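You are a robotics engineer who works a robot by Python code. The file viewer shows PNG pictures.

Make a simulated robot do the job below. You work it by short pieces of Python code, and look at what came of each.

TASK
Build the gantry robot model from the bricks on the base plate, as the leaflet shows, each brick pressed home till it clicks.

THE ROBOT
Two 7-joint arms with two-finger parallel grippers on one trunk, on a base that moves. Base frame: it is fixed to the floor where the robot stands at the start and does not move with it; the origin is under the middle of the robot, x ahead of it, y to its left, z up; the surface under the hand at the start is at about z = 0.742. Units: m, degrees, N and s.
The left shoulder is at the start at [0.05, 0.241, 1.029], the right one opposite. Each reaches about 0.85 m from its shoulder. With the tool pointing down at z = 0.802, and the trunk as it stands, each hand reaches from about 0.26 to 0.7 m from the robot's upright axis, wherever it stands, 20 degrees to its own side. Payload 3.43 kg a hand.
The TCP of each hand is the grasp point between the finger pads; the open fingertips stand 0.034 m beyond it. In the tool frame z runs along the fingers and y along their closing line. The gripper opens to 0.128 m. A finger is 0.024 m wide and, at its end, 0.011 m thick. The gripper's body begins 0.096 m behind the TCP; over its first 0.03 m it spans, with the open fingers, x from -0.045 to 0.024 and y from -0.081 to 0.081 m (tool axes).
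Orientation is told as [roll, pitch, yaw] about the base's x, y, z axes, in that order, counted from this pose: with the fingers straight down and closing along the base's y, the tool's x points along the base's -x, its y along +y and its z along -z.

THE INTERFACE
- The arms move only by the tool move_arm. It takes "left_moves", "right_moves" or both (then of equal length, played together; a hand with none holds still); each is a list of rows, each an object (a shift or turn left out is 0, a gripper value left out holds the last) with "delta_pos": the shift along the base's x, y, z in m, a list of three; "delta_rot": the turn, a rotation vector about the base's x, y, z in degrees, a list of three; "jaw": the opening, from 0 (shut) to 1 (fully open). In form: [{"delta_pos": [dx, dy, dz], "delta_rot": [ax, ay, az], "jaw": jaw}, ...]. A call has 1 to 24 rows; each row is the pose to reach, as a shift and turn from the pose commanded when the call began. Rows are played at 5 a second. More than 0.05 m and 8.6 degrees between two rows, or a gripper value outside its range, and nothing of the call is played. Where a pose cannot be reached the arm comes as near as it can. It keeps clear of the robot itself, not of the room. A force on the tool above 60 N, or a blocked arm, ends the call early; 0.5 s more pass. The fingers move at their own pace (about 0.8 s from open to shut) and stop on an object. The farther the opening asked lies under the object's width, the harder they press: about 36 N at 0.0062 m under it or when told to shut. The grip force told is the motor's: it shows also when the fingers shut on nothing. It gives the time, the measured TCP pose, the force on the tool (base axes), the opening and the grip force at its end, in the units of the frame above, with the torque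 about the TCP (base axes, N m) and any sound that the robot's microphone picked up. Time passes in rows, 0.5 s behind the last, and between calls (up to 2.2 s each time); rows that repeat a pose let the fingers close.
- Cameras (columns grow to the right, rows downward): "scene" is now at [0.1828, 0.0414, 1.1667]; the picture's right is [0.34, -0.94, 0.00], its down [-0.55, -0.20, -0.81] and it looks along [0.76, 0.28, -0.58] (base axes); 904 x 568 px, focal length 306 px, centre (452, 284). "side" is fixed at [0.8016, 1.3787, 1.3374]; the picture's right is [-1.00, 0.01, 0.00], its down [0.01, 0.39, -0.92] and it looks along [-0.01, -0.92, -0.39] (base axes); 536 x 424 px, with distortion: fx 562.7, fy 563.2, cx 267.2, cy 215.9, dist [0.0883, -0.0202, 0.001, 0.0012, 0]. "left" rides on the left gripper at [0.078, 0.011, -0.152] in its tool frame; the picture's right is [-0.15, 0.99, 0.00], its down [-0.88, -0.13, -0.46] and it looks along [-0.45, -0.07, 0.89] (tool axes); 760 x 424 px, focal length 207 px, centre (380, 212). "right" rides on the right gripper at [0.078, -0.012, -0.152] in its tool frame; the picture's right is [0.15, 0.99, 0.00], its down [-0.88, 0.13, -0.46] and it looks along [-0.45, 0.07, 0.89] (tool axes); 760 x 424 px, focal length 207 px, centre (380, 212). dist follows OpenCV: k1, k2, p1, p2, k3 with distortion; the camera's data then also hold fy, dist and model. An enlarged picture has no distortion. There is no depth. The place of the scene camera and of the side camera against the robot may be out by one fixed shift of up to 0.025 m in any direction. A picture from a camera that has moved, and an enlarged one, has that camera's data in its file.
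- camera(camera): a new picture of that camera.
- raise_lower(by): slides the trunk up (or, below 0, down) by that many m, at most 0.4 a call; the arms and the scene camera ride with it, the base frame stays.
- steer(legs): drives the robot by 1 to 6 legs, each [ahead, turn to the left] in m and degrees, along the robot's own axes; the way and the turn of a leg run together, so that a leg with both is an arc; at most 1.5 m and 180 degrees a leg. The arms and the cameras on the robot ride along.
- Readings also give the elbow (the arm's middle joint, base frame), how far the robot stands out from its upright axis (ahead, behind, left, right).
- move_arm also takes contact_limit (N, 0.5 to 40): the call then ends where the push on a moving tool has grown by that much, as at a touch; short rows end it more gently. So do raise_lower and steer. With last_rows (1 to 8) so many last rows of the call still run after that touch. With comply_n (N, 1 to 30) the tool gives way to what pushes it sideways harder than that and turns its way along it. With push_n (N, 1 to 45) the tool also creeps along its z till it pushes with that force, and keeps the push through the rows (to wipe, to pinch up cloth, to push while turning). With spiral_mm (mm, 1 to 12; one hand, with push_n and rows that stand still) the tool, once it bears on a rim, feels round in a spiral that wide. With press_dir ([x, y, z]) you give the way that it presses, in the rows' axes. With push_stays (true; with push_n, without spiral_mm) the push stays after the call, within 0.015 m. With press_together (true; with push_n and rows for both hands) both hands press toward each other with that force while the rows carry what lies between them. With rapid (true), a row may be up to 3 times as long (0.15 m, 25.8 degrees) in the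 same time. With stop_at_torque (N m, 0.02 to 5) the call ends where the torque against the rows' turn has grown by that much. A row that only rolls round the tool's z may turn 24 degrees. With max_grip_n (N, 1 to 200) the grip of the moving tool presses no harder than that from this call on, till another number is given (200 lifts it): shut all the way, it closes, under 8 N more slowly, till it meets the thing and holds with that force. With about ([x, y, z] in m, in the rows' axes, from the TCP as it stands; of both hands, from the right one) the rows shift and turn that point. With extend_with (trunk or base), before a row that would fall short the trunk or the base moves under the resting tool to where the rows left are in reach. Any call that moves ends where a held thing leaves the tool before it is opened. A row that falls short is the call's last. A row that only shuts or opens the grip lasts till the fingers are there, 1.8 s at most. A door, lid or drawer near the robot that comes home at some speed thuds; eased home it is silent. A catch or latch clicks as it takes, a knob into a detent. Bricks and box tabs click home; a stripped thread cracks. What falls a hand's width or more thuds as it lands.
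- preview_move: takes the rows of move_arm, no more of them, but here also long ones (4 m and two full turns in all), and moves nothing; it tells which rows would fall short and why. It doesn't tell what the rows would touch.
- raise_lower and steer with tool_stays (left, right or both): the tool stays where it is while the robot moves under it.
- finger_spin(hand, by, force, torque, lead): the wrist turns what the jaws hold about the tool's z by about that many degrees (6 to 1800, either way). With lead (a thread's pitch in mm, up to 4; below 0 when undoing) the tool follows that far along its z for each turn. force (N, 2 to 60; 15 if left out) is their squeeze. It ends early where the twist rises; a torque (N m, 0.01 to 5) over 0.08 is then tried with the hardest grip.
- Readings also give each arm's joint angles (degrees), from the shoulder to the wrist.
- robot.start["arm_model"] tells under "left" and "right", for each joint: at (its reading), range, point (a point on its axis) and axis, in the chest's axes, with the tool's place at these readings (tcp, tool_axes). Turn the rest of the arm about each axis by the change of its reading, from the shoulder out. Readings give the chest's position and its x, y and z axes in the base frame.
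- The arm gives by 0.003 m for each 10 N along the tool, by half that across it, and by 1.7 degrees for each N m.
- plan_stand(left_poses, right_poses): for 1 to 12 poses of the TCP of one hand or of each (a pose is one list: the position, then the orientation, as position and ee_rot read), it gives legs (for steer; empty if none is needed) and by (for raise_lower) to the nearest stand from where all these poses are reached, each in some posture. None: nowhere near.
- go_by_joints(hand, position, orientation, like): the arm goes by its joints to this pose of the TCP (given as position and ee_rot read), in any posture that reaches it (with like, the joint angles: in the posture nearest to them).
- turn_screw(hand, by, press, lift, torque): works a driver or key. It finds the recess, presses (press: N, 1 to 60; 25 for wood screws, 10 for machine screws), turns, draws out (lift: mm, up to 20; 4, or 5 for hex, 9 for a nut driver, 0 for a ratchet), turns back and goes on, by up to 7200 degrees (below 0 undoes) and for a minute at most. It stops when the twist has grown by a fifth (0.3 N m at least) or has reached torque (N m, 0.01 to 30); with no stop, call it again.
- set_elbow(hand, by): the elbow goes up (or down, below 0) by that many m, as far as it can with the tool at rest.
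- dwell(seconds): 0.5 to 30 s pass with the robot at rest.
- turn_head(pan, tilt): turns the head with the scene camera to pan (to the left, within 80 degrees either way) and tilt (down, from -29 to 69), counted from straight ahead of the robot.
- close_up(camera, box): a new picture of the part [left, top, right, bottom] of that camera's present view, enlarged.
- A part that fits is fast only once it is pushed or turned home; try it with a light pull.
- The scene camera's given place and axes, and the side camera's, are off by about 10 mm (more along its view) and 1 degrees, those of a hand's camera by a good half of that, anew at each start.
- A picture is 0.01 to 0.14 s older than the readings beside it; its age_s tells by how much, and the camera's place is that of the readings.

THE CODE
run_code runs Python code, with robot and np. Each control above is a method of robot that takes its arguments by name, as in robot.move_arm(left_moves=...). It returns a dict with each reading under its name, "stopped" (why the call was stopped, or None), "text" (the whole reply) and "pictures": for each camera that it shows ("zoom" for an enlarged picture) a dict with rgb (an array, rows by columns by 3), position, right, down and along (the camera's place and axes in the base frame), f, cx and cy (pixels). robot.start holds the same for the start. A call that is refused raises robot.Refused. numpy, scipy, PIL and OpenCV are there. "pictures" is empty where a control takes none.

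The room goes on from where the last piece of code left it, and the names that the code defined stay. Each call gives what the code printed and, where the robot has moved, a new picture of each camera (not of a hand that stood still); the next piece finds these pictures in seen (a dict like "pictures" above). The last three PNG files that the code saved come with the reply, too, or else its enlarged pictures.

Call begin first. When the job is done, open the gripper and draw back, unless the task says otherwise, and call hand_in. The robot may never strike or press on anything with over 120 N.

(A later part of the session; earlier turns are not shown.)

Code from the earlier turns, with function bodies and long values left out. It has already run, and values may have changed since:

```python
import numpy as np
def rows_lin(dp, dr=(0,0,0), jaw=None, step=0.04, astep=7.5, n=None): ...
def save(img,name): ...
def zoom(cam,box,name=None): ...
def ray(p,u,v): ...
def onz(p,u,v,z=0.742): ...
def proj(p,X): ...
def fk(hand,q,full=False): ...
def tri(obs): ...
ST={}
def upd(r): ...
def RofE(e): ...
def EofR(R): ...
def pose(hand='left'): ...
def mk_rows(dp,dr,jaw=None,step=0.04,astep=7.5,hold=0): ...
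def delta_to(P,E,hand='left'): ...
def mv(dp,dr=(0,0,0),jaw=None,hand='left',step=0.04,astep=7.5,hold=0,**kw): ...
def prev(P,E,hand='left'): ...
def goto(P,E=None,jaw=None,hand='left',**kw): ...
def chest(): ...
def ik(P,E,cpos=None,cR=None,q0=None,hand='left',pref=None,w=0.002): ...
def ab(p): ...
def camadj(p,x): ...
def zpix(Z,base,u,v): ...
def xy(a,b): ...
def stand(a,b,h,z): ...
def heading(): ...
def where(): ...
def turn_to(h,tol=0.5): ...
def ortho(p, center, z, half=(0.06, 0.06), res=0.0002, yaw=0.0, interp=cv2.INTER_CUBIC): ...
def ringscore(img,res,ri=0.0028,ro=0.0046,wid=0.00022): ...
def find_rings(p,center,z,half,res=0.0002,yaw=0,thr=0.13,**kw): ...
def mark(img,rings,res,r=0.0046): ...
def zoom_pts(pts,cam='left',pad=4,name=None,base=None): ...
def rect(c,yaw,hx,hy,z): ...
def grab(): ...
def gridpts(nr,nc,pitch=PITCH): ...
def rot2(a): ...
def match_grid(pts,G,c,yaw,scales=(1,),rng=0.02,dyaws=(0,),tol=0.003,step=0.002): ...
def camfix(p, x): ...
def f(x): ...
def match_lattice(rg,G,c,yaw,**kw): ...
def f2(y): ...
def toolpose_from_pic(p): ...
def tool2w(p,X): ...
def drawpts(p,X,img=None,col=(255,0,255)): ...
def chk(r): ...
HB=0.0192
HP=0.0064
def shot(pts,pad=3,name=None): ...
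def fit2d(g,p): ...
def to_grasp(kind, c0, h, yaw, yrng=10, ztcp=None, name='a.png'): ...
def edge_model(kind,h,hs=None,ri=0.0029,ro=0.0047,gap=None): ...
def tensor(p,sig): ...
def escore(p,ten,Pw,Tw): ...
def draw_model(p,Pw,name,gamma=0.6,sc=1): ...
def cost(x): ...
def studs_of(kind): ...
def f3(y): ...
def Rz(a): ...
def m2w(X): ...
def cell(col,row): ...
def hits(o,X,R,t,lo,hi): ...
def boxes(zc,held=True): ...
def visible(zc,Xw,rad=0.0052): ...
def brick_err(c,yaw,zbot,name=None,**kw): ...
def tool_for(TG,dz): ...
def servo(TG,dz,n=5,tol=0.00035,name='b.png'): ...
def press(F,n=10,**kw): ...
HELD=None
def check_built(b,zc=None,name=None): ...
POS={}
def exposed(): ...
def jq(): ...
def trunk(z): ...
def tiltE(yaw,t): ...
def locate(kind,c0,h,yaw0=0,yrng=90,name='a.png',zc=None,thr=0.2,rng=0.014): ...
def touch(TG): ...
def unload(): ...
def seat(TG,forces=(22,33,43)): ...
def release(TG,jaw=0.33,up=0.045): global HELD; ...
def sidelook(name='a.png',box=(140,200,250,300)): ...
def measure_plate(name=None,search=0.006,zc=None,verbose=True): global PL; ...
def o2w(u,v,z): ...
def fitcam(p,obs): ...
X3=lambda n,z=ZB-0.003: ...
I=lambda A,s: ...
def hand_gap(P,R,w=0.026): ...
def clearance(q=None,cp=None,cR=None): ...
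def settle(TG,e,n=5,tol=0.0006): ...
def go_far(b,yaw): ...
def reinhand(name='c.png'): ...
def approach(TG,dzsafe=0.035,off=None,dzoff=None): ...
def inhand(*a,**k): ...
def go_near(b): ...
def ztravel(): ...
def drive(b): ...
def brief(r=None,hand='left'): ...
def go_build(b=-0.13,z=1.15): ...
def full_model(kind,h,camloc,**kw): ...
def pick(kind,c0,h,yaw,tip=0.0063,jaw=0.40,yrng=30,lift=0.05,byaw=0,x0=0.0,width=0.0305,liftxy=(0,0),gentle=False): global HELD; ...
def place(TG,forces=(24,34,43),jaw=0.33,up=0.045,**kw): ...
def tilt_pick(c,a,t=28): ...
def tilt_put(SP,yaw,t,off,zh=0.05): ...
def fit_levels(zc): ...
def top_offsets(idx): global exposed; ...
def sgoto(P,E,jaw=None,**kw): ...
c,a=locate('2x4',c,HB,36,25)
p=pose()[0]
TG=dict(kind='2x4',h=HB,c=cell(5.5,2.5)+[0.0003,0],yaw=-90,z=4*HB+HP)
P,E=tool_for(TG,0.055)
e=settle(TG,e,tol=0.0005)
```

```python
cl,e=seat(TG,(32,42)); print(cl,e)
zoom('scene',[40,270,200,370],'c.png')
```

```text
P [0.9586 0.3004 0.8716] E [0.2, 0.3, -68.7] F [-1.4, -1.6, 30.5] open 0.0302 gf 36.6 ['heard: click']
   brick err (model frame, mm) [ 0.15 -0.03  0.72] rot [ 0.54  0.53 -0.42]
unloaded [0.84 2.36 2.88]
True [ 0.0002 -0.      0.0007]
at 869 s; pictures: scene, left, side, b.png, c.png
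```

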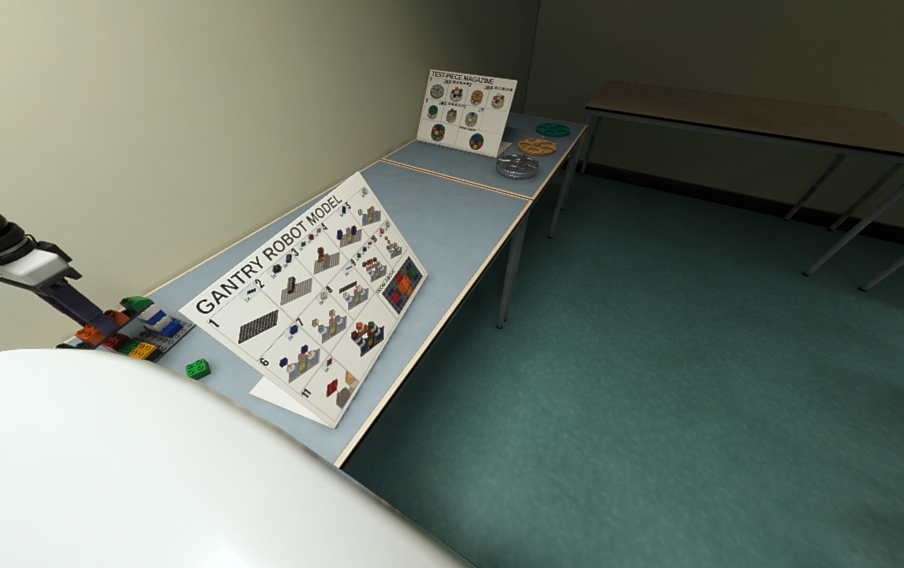

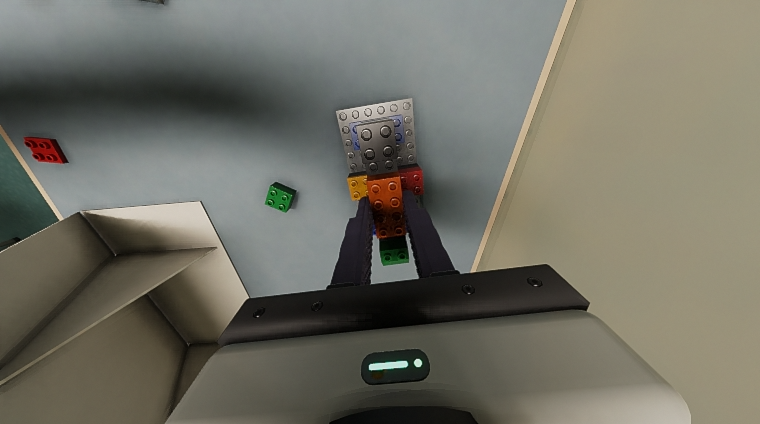

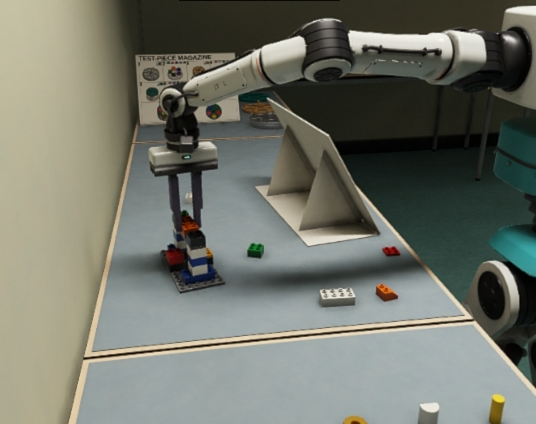

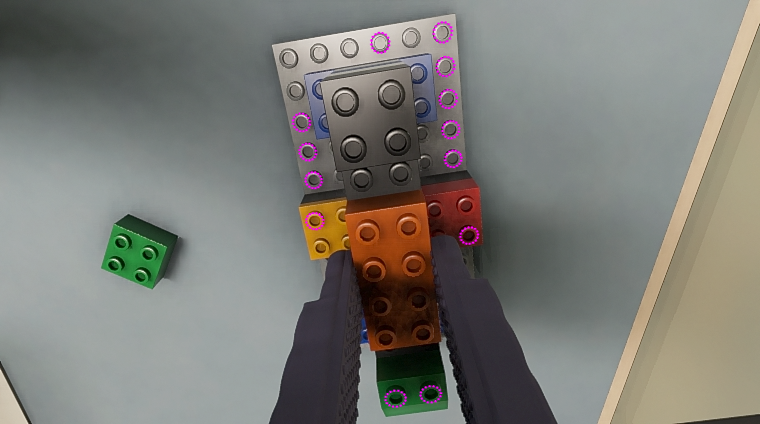

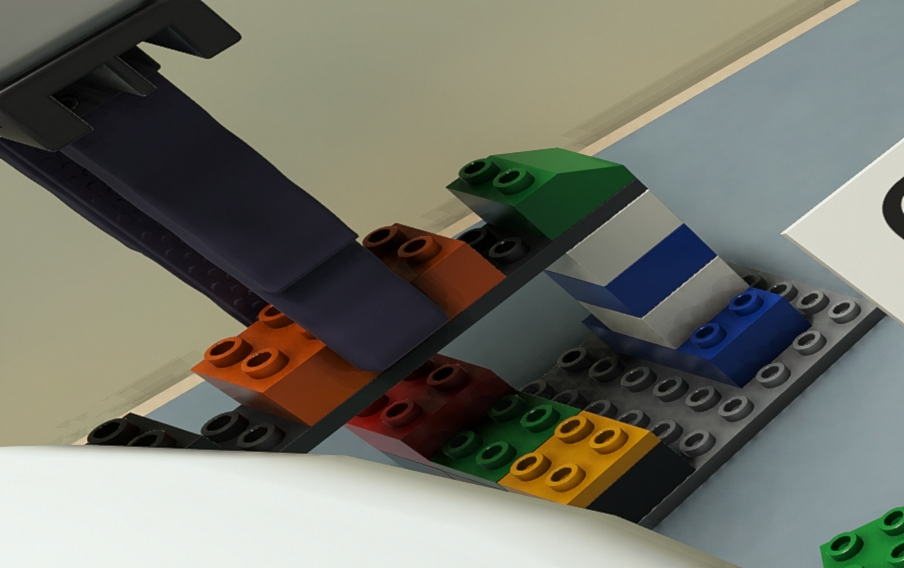

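```python
release(TG)
go_far(-0.55,0)
c=POS['w4']
print(hand_gap(np.r_[c,0.7825],RofE([0,0,0])), prev(np.r_[c,0.7825],[0,0,0]))
print(hand_gap(np.r_[c,0.7825],RofE([0,0,-90])), prev(np.r_[c,0.7825],[0,0,-90]))
```

```text
P [0.958 0.299 0.87 ] E [0.1, 0.6, -68.8] F [-0.4, 0.5, 0.2] open 0.0423 gf 0.0 
P [0.9581 0.2989 0.9144] E [0.2, 0.6, -68.8] F [-0.2, -0.3, -0.3] open 0.0423 gf 0.0 
plate [ 0.9571  0.2986 21.5884] studs 29/38/38 rms 0.14mm dz -1.0 tilt [0.09 0.24]
height off by 0.00 mm, score 0.39
robot a,b [-0.2887 -0.5487] z 1.2243 heading -82.37
q [57.0, 110.7, -83.3, 56.7, 113.4, -76.4, -42.6] elbow [ 0.2532 -0.5247] 1.2776 leaflet gap arm/hand (0.191, 0.176)
(np.float64(0.118), 'cam') every row is in reach
(np.float64(0.148), 'body') every row is in reach
at 878 s; pictures: scene, right, left, side, b.png
```

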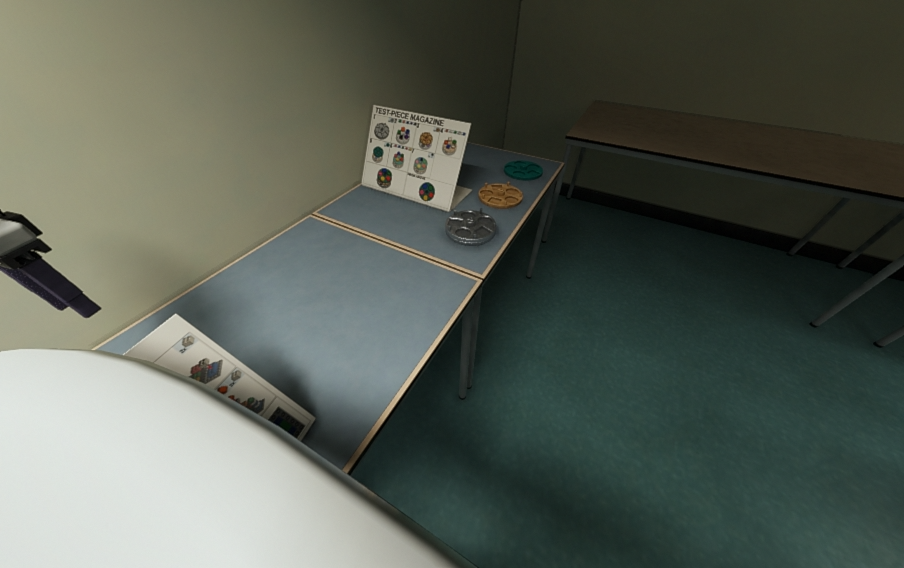

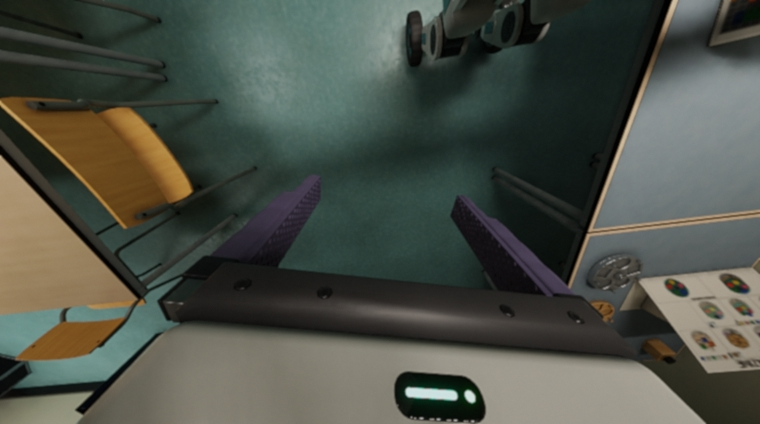

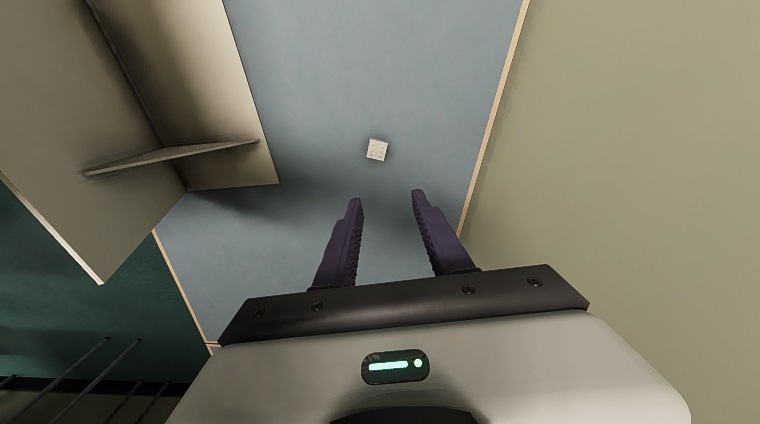

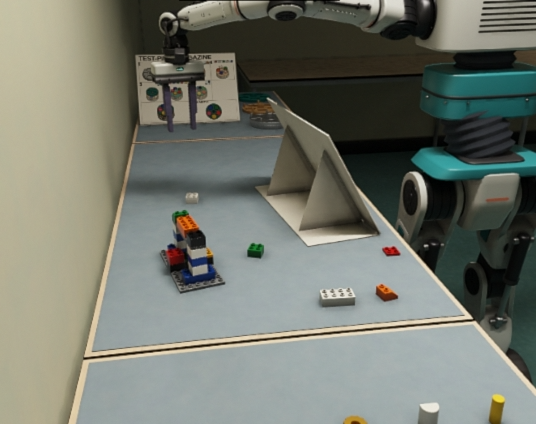

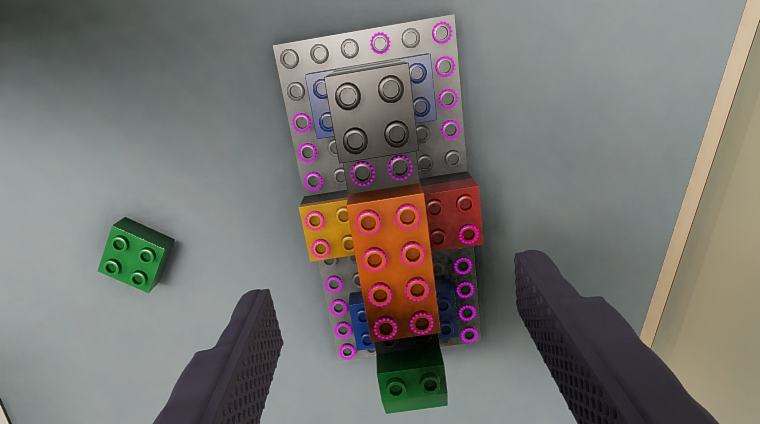

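```python
sgoto([c[0],c[1],0.90],[0,0,0]); jq()
sgoto([c[0],c[1],0.825],[0,0,0],jaw=0.42); jq()
if ST['left_joint angles'][4]>132:
    upd(robot.set_elbow(hand='left',by=-0.02)); jq()
c,a=locate('2x2',c,HB,0,30); print(c,a)
pick('2x2',c,HB,a,yrng=8)
print(HELD)
```

```text
q [54.0, 109.8, -98.9, 60.6, 125.2, -60.7, 22.6] elbow [ 0.2523 -0.5327] 1.2745 leaflet gap arm/hand (0.173, 0.121)
q [58.1, 100.1, -116.9, 53.6, 137.7, -51.0, 16.5] elbow [ 0.26   -0.5633] 1.2384 leaflet gap arm/hand (0.13, 0.115)
q [79.3, 102.5, -127.9, 53.0, 125.6, -55.3, 20.6] elbow [ 0.2604 -0.5485] 1.2221 leaflet gap arm/hand (0.124, 0.117)
locate 2x2 [994.8 -88.9 741.5  -0.4] score 0.49
[ 0.9948 -0.0889] -0.3993941682016944
locate 2x2 [994.8 -89.  741.5  -0.4] score 0.49
locate 2x2 [994.5 -89.7 741.8  -0.3] score 0.49
P [ 0.994  -0.0907  0.7829] E [0.3, 0.0, -0.1] F [0.1, -0.6, 0.5] open 0.0304 gf 36.2 
P [ 0.9946 -0.0909  0.8304] E [0.4, 0.0, -0.1] F [-0.8, 0.2, 0.2] open 0.0304 gf 35.8 
q [74.0, 102.6, -123.4, 54.3, 126.4, -54.8, 21.1] elbow [ 0.2576 -0.5472] 1.2295 leaflet gap arm/hand (0.131, 0.115)
in hand x,y,z(mm),yaw,pitch [-1.62 -0.34 40.64  0.04 -0.09] score 0.51
{'kind': '2x2', 'h': 0.0192, 'R': array([[-1.    ,  0.0006,  0.0016],
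       [ 0.0006,  1.    ,  0.    ],
       [-0.0016,  0.    , -1.    ]]), 't': array([-0.0011, -0.0003,  0.0406]), 'yaw': 0}
at 890 s; pictures: scene, left, side, a.png, c.png
```

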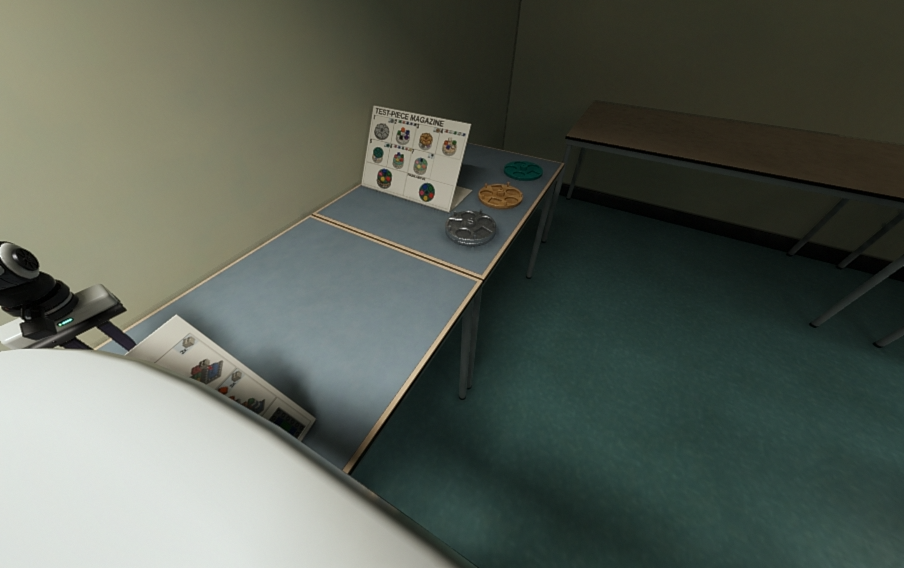

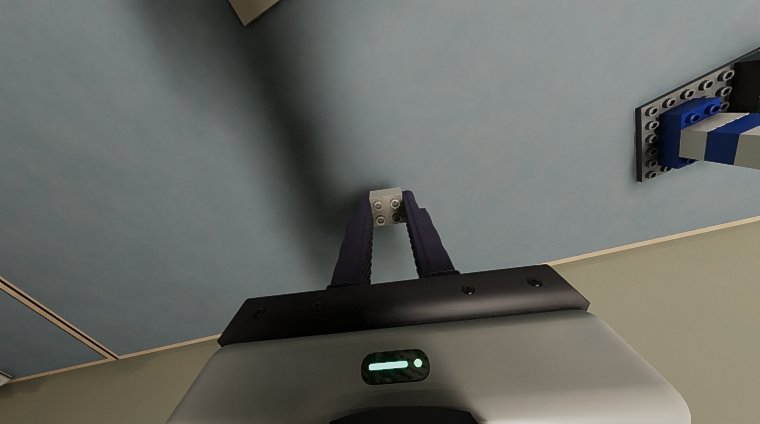

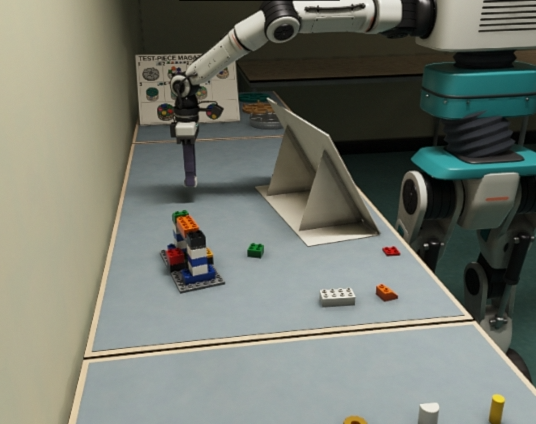

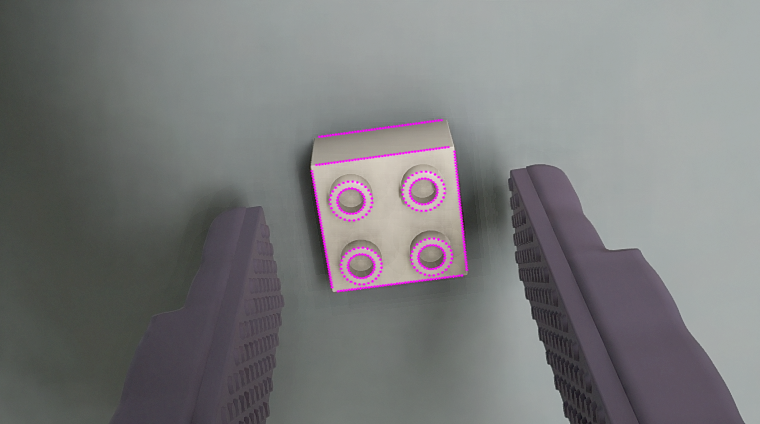

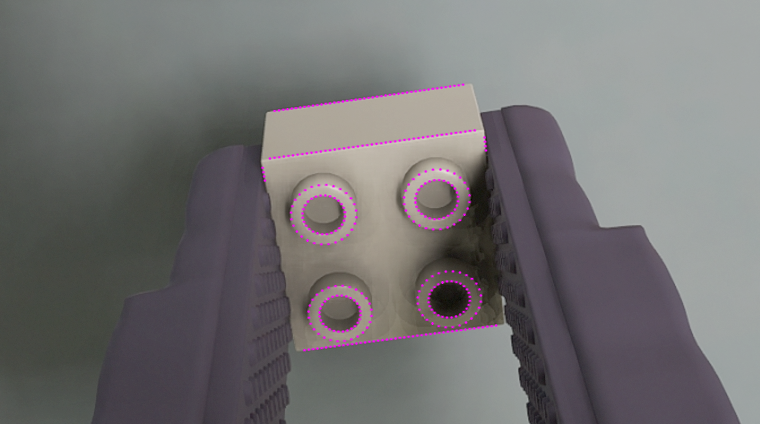

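```python
go_build(-0.14,1.18)
p=pose()[0]; print(p, ST['left_ee_rot'])
measure_plate('b.png')
TG=dict(kind='2x2',h=HB,c=cell(5.5,2.5)+[0.0003,0],yaw=-90,z=5*HB+HP)
P,E=tool_for(TG,0.04); print(P,E, prev(P,E))
sgoto([p[0],p[1],max(p[2],P[2])],[0,0,-68]); jq()
sgoto(P,E); jq()
measure_plate('b.png')
approach(TG); e=touch(TG); e=settle(TG,e,tol=0.0005); print(e)
sidelook('a.png',(140,175,240,275))
zoom('scene',[40,270,200,370],'c.png')
```

```text
robot a,b [-0.2874 -0.1487] z 1.2263 heading -82.37
q [62.6, 114.6, -84.0, 72.5, 106.6, -75.6, 38.7] elbow [ 0.2467 -0.0975] 1.2326 leaflet gap arm/hand (0.21, 0.157)
[0.9191 0.256  0.9297] [0.1, 0.0, -0.1]
plate [ 0.9576  0.2992 21.7578] studs 24/25/25 rms 0.07mm dz 1.2 tilt [-0.13  0.25]
[0.9578 0.3004 0.931 ] [  0.       0.0888 -68.2784] every row is in reach
q [66.5, 114.5, -85.0, 72.5, 104.4, -77.3, -28.7] elbow [ 0.2483 -0.0978] 1.2264 leaflet gap arm/hand (0.209, 0.185)
q [67.8, 111.9, -87.9, 57.6, 107.0, -79.0, -42.0] elbow [ 0.2507 -0.1114] 1.2198 leaflet gap arm/hand (0.201, 0.237)
plate [ 0.9572  0.2995 21.5262] studs 18/26/26 rms 0.12mm dz 0.4 tilt [0.15 0.06]
q [68.0, 111.7, -89.1, 57.7, 107.4, -78.0, -41.9] elbow [ 0.2517 -0.1098] 1.2163 leaflet gap arm/hand (0.201, 0.237)
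in hand x,y,z(mm),yaw,pitch [-1.51 -0.31 40.51  0.14 -0.05] score 0.48
plate [ 0.9581  0.3004 21.6036] studs 15/24/24 rms 0.14mm dz 1.2 tilt [0.13 0.16]
   brick err (model frame, mm) [  1.25  -1.17 -17.89] rot [ 0.15  0.21 -0.02]
   brick err (model frame, mm) [-0.41 -0.61 -0.42] rot [ 0.15  0.19 -0.09]
   brick err (model frame, mm) [-0.4  -0.59 -0.08] rot [ 0.17  0.2  -0.07]
   brick err (model frame, mm) [-0.36 -0.59 -4.07] rot [ 0.17  0.22 -0.07]
   brick err (model frame, mm) [ 0.46 -0.16 -2.72] rot [ 0.16  0.2  -0.05]
   brick err (model frame, mm) [ 0.47 -0.45 -1.61] rot [ 0.08  0.21 -0.12]
   brick err (model frame, mm) [-0.89  0.62 -2.09] rot [ 0.12  0.18 -0.08]
P [0.9582 0.2984 0.8934] E [0.1, 0.2, -68.4] F [0.9, 0.3, 0.0] open 0.0304 gf 36.1 ['stopped in row 6 (left hand): the force on the tool changed ']
plate [ 0.957   0.2982 21.614 ] studs 17/24/24 rms 0.12mm dz 0.1 tilt [0.07 0.13]
   brick err (model frame, mm) [ 0.2   0.09 -2.62] rot [ 0.05  0.25 -0.01]
[ 0.0002  0.0001 -0.0026]
at 909 s; pictures: scene, right, left, side, b.png, a.png, c.png
```

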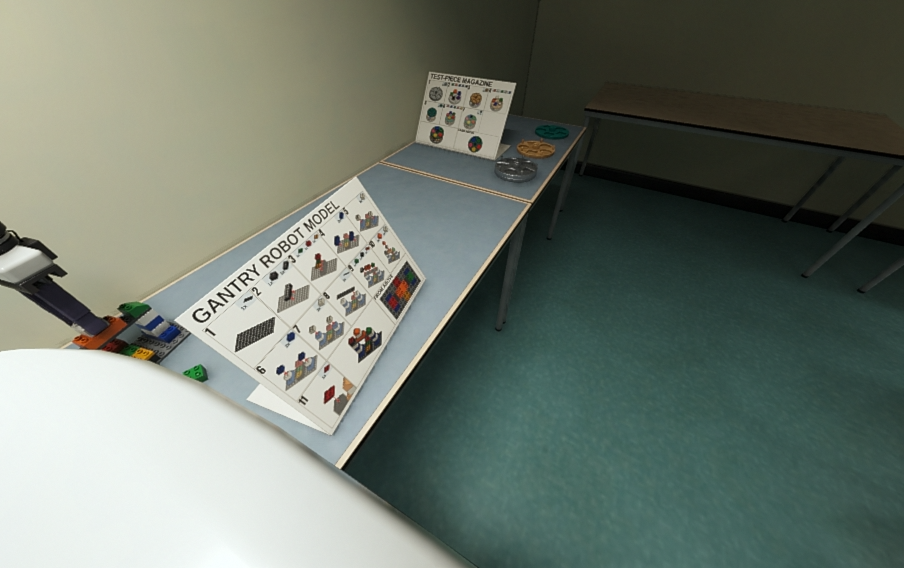

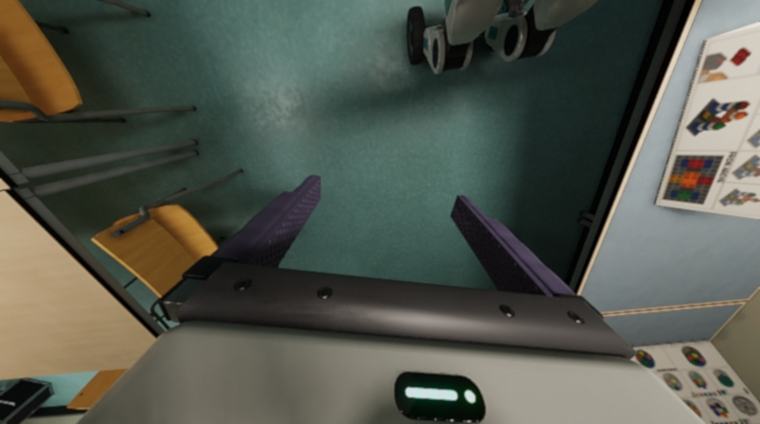

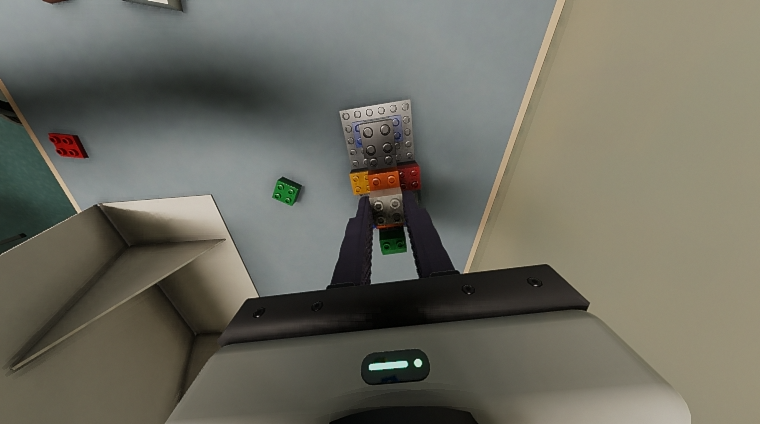

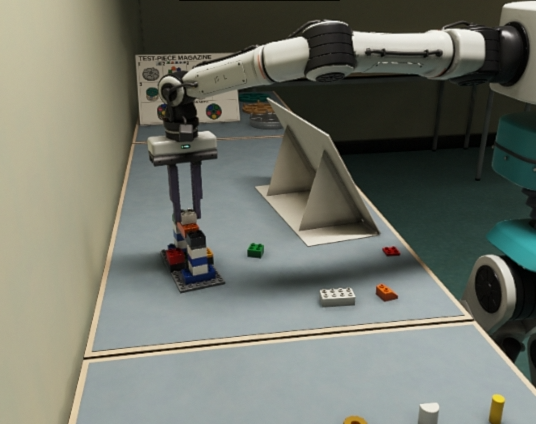

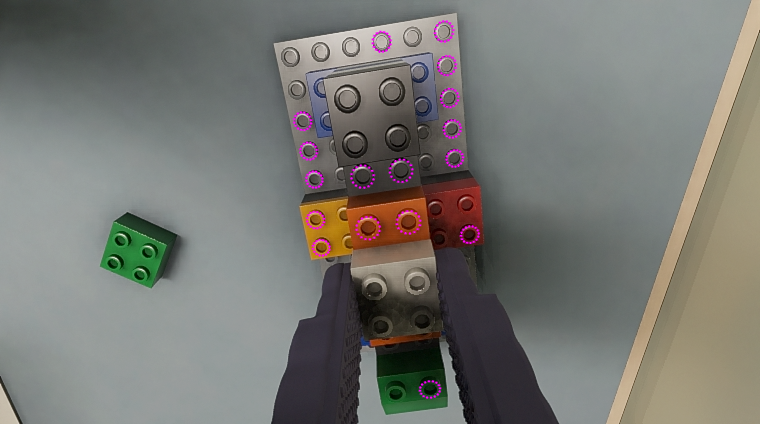

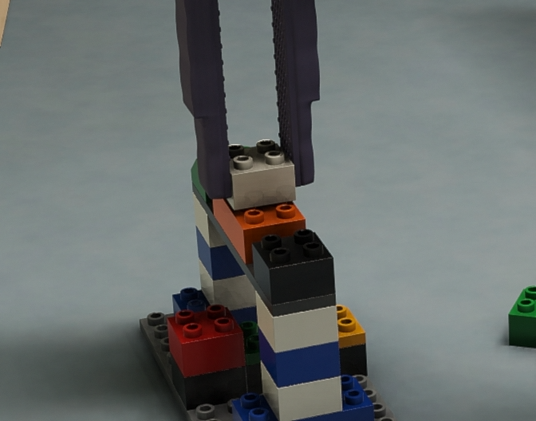

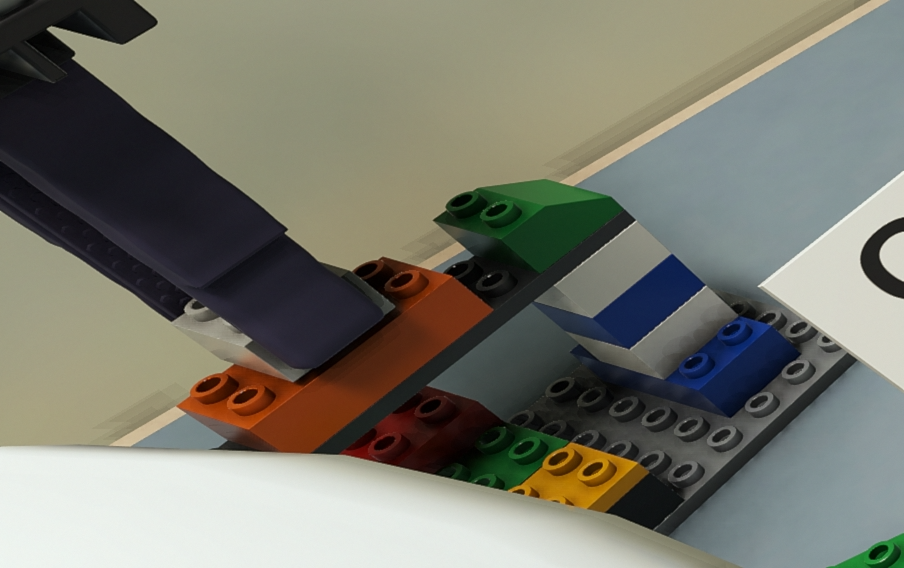

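```python
cl,e=seat(TG,(24,34,43)); print(cl,e)
if cl and abs(e[2])<0.0018: release(TG)
sidelook('a.png',(140,175,240,275))
zoom('scene',[40,270,200,370],'c.png')
```

```text
P [0.9586 0.2989 0.8912] E [0.1, -0.3, -68.4] F [-0.5, 2.7, 23.8] open 0.0304 gf 36.1 ['heard: click']
   brick err (model frame, mm) [0.13 0.05 0.38] rot [ 0.57  0.19 -0.19]
unloaded [0.1  0.9  2.38]
True [0.0001 0.0001 0.0004]
P [0.9589 0.3    0.8901] E [-0.1, 0.1, -68.5] F [0.2, 0.0, -0.8] open 0.0424 gf 0.0 
P [0.9592 0.2995 0.9375] E [-0.1, 0.1, -68.5] F [0.3, 0.9, 0.0] open 0.0424 gf 0.2 
plate [ 0.9574  0.2984 21.5325] studs 32/37/37 rms 0.14mm dz 0.9 tilt [0.18 0.12]
height off by 0.25 mm, score 0.43
at 919 s; pictures: scene, left, side, b.png, a.png, c.png
```

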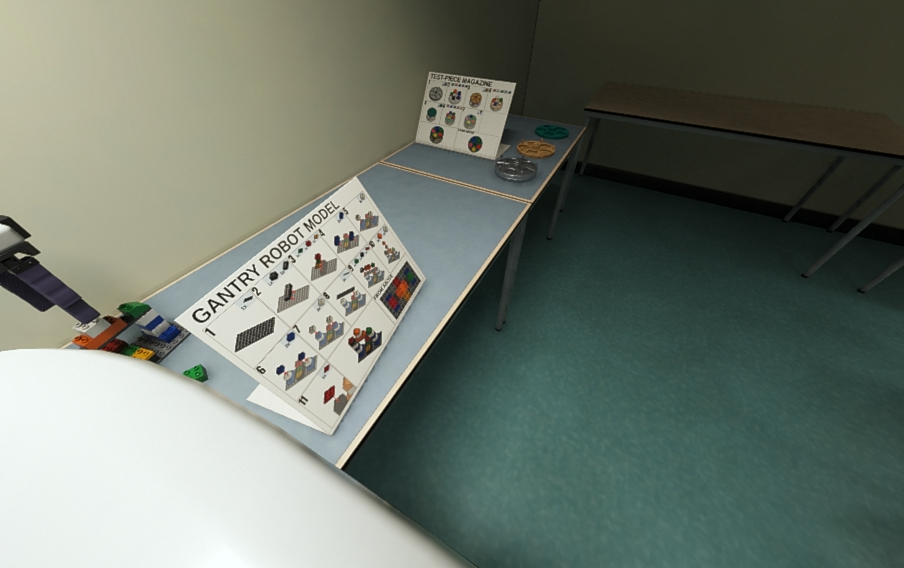

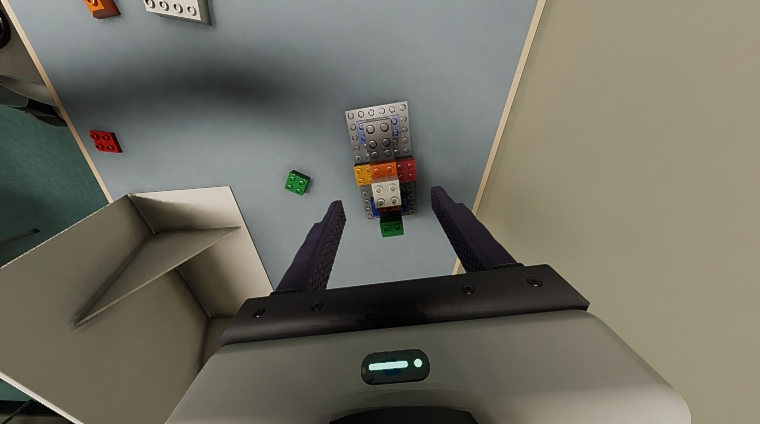

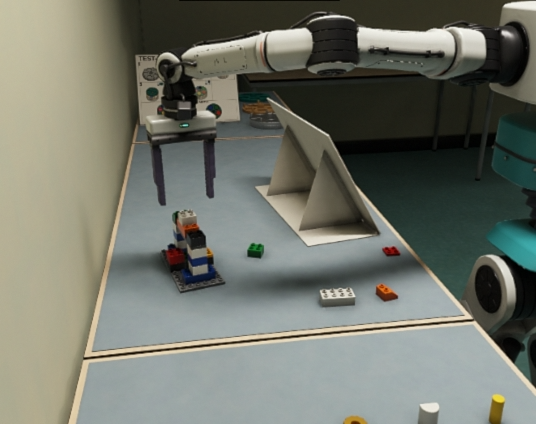

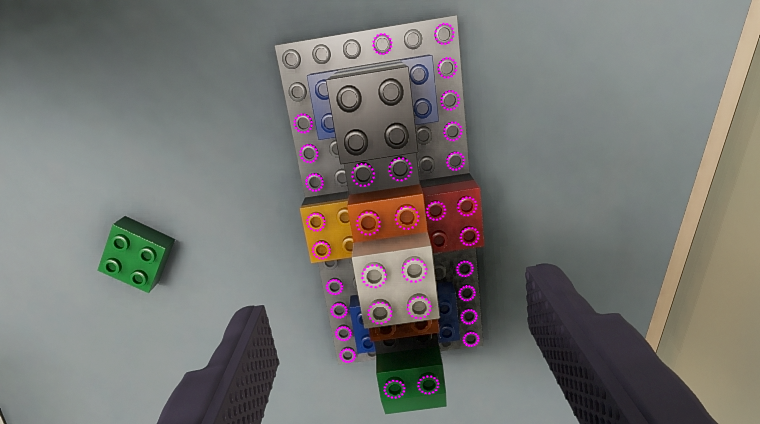

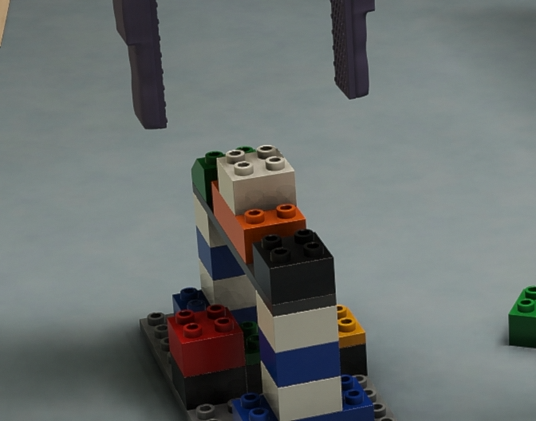

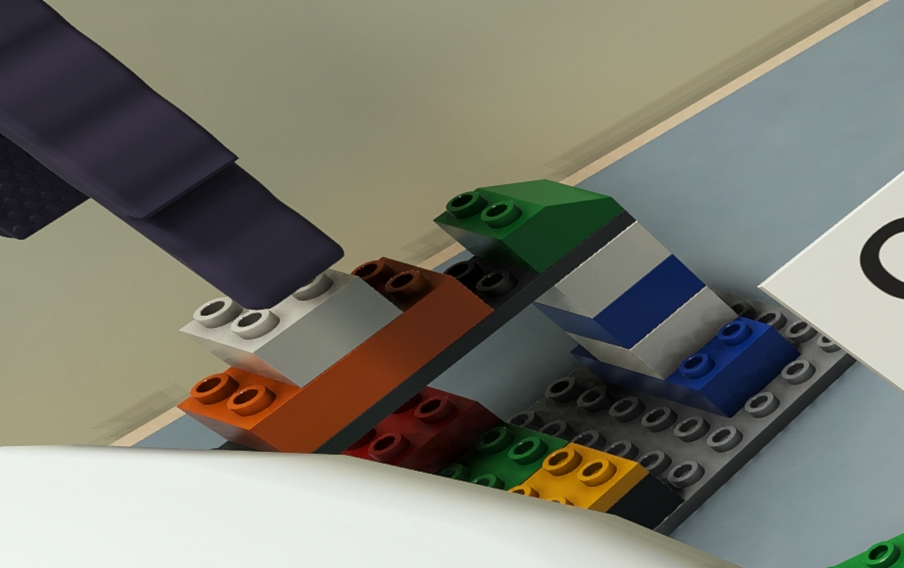

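```python
print([j['range'] for j in robot.start['arm_model']['left']['joints']] if 'joints' in robot.start['arm_model']['left'] else robot.start['arm_model']['left'])
print(ab(POS['osl']),ab(POS['rp']))
go_near(0.25)
c=POS['osl']
for y in (-159,21):
    print(y,hand_gap(np.r_[c,0.779],RofE([0,0,y])), prev(np.r_[c,0.779],[0,0,y]))
```

```text
{'at': [104.95, 45.88, -77.51, 72.94, 93.64, -115.17, 29.03], 'range': [[-66.0, 170.0], [-23.0, 147.0], [-147.0, 147.0], [2.0, 144.0], [-164.0, 164.0], [-115.0, 115.0], [-172.0, 172.0]], 'point': [[0.05, 0.1768, 0.0], [0.05, 0.2412, 0.0], [0.1126, 0.3079, 0.0167], [0.2709, 0.4501, 0.0635], [0.3561, 0.4257, 0.1054], [0.5176, 0.3361, 0.1922], [0.5176, 0.3361, 0.1372]], 'axis': [[0.0, -1.0, 0.0], [-0.258, 0.0, 0.9662], [-0.6726, -0.7179, -0.1796], [0.4018, -0.1505, -0.9033], [-0.7914, 0.4391, -0.4253], [-0.4852, -0.8744, 0.0001], [0.0, 0.0001, 1.0]], 'slides': [False, False, False, False, False, False, False], 'tcp': [0.5176, 0.3361, -0.0438], 'tool_axes': [[-1.0, -0.0001, 0.0], [-0.0001, 1.0, -0.0001], [0.0, -0.0001, -1.0]]}
[ 0.1233 -0.0825] [ 0.0491 -0.2604]
robot a,b [-0.2862  0.2431] z 1.1813 heading -82.37
q [58.6, 119.1, -78.7, 86.2, 106.2, -74.8, 48.8] elbow [0.2372 0.301 ] 1.2557 leaflet gap arm/hand (0.433, 0.365)
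-159 (np.float64(0.161), 'body') every row is in reach
21 (np.float64(0.161), 'body') every row is in reach
at 925 s; pictures: scene, right, left, side
```

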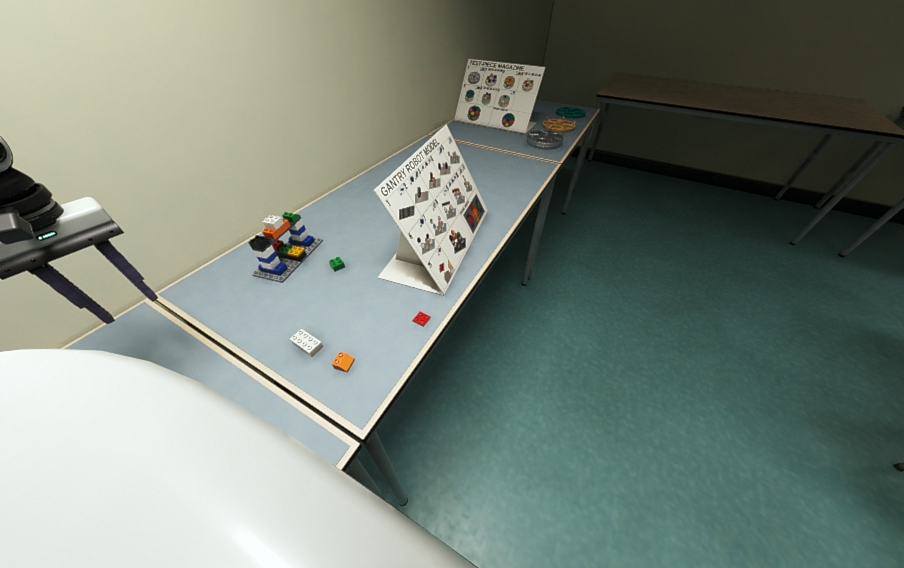

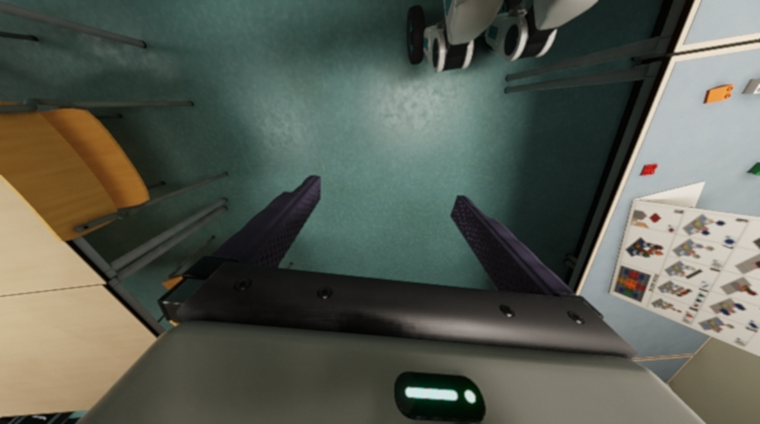

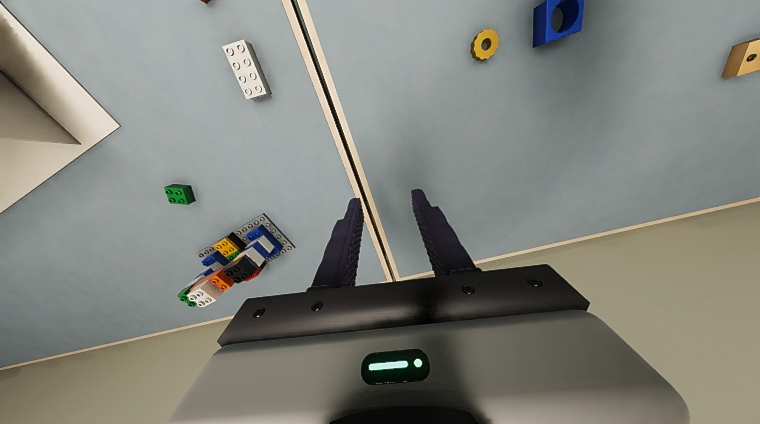

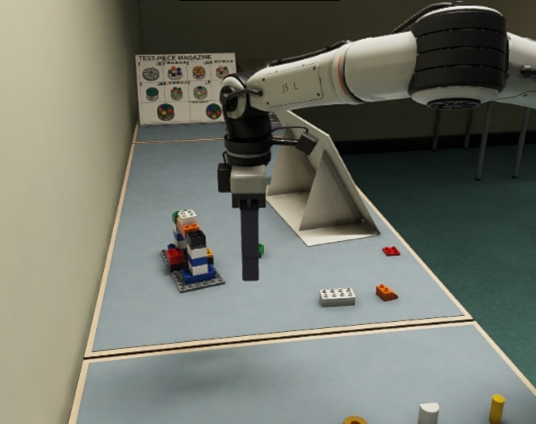

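```python
sgoto([0.62,0.47,0.92],[0,0,-80]); jq()
sgoto([c[0],c[1],0.87],[0,0,-159]); jq()
sgoto([c[0],c[1],0.825],[0,0,-159],jaw=0.42); jq()
c,a=locate('slope',c,HB,-69,25); print(c,a)
```

```text
q [55.9, 104.8, -66.9, 121.3, 91.7, -76.9, 20.2] elbow [0.2602 0.2371] 1.2233 leaflet gap arm/hand (0.258, 0.224)
q [50.3, 90.8, -66.0, 121.4, 82.2, -76.5, -44.7] elbow [0.2655 0.1734] 1.1791 leaflet gap arm/hand (0.211, 0.159)
q [46.0, 87.6, -69.3, 119.7, 76.2, -70.8, -42.7] elbow [0.2648 0.1635] 1.1638 leaflet gap arm/hand (0.203, 0.162)
locate slope [556.  426.1 741.5 -68.1] score 0.46
[0.556  0.4261] -68.06476030113222
at 934 s; pictures: scene, left, side, a.png
```

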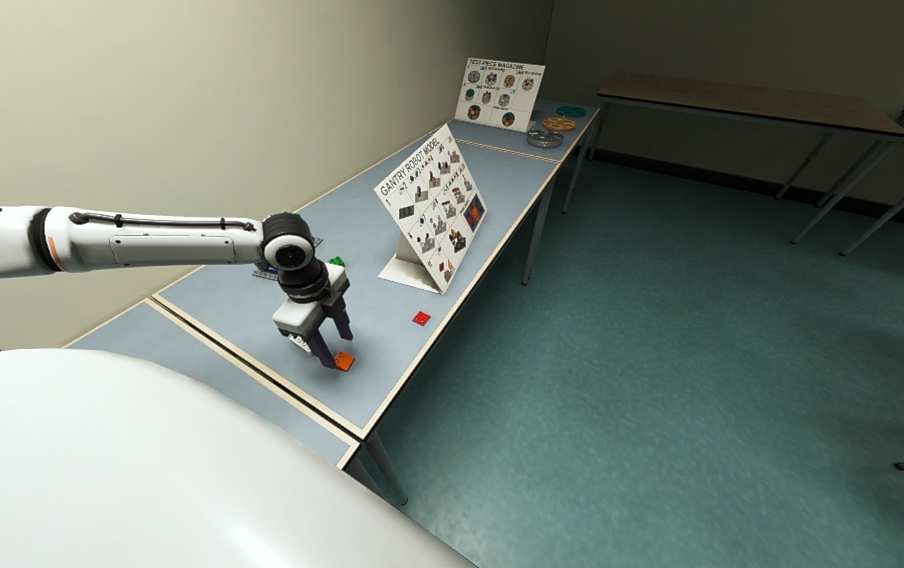

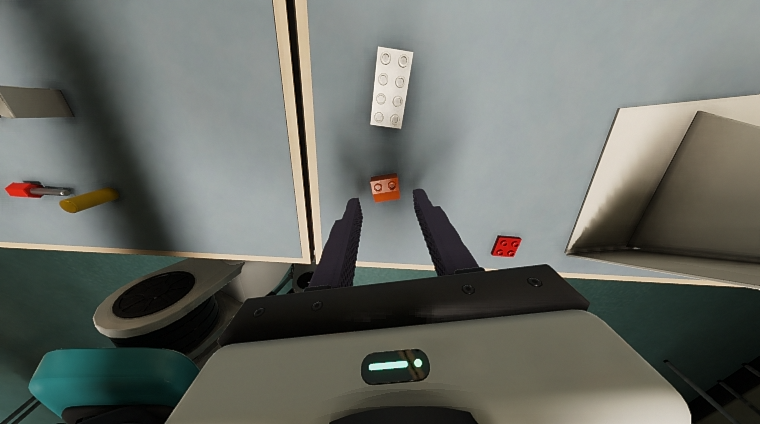

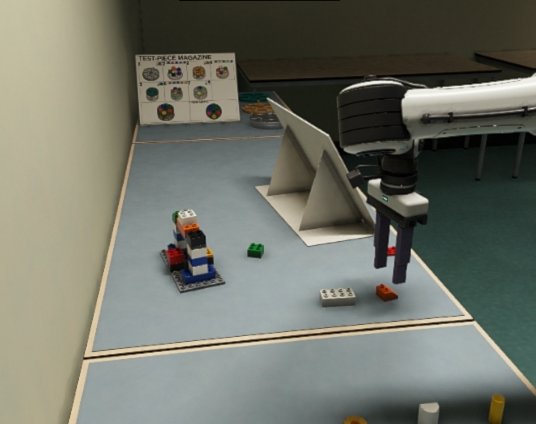

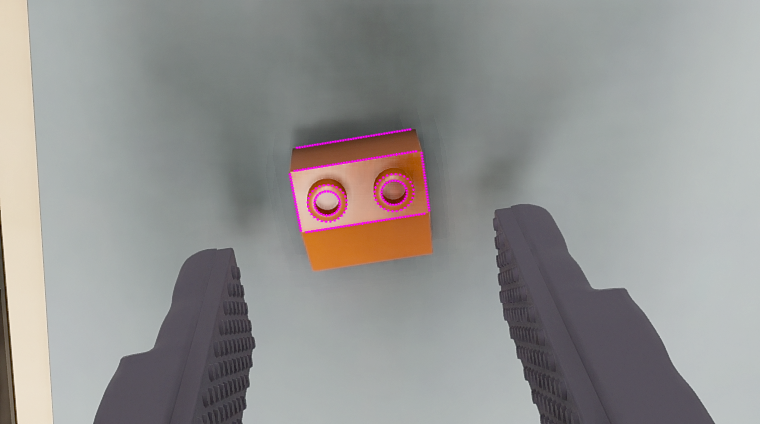

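```python
pick('slope',c,HB,a-90,tip=0.003,yrng=8,byaw=90,x0=-0.002)
print(HELD)
```

```text
locate slope [556.  426.1 741.5 -68.1] score 0.46
locate slope [554.9 427.3 741.  -68.2] score 0.45
P [0.5583 0.4274 0.7782] E [0.0, 0.2, -158.1] F [0.7, 0.3, -0.3] open 0.0307 gf 35.7 
P [0.5583 0.4257 0.8306] E [0.1, 0.2, -158.2] F [0.6, -0.7, -0.7] open 0.0307 gf 35.6 
q [45.4, 88.3, -67.9, 119.8, 77.1, -71.3, -42.5] elbow [0.2642 0.1624] 1.1659 leaflet gap arm/hand (0.203, 0.161)
in hand x,y,z(mm),yaw,pitch [-2.4  -0.38 37.28 -0.03 -0.4 ] score 0.42
{'kind': 'slope', 'h': 0.0192, 'R': array([[-0.0006,  1.    ,  0.007 ],
       [ 1.    ,  0.0006,  0.    ],
       [-0.    ,  0.007 , -1.    ]]), 't': array([-0.0019, -0.0004,  0.0373]), 'yaw': 90}
at 940 s; pictures: scene, left, side, a.png, c.png
```

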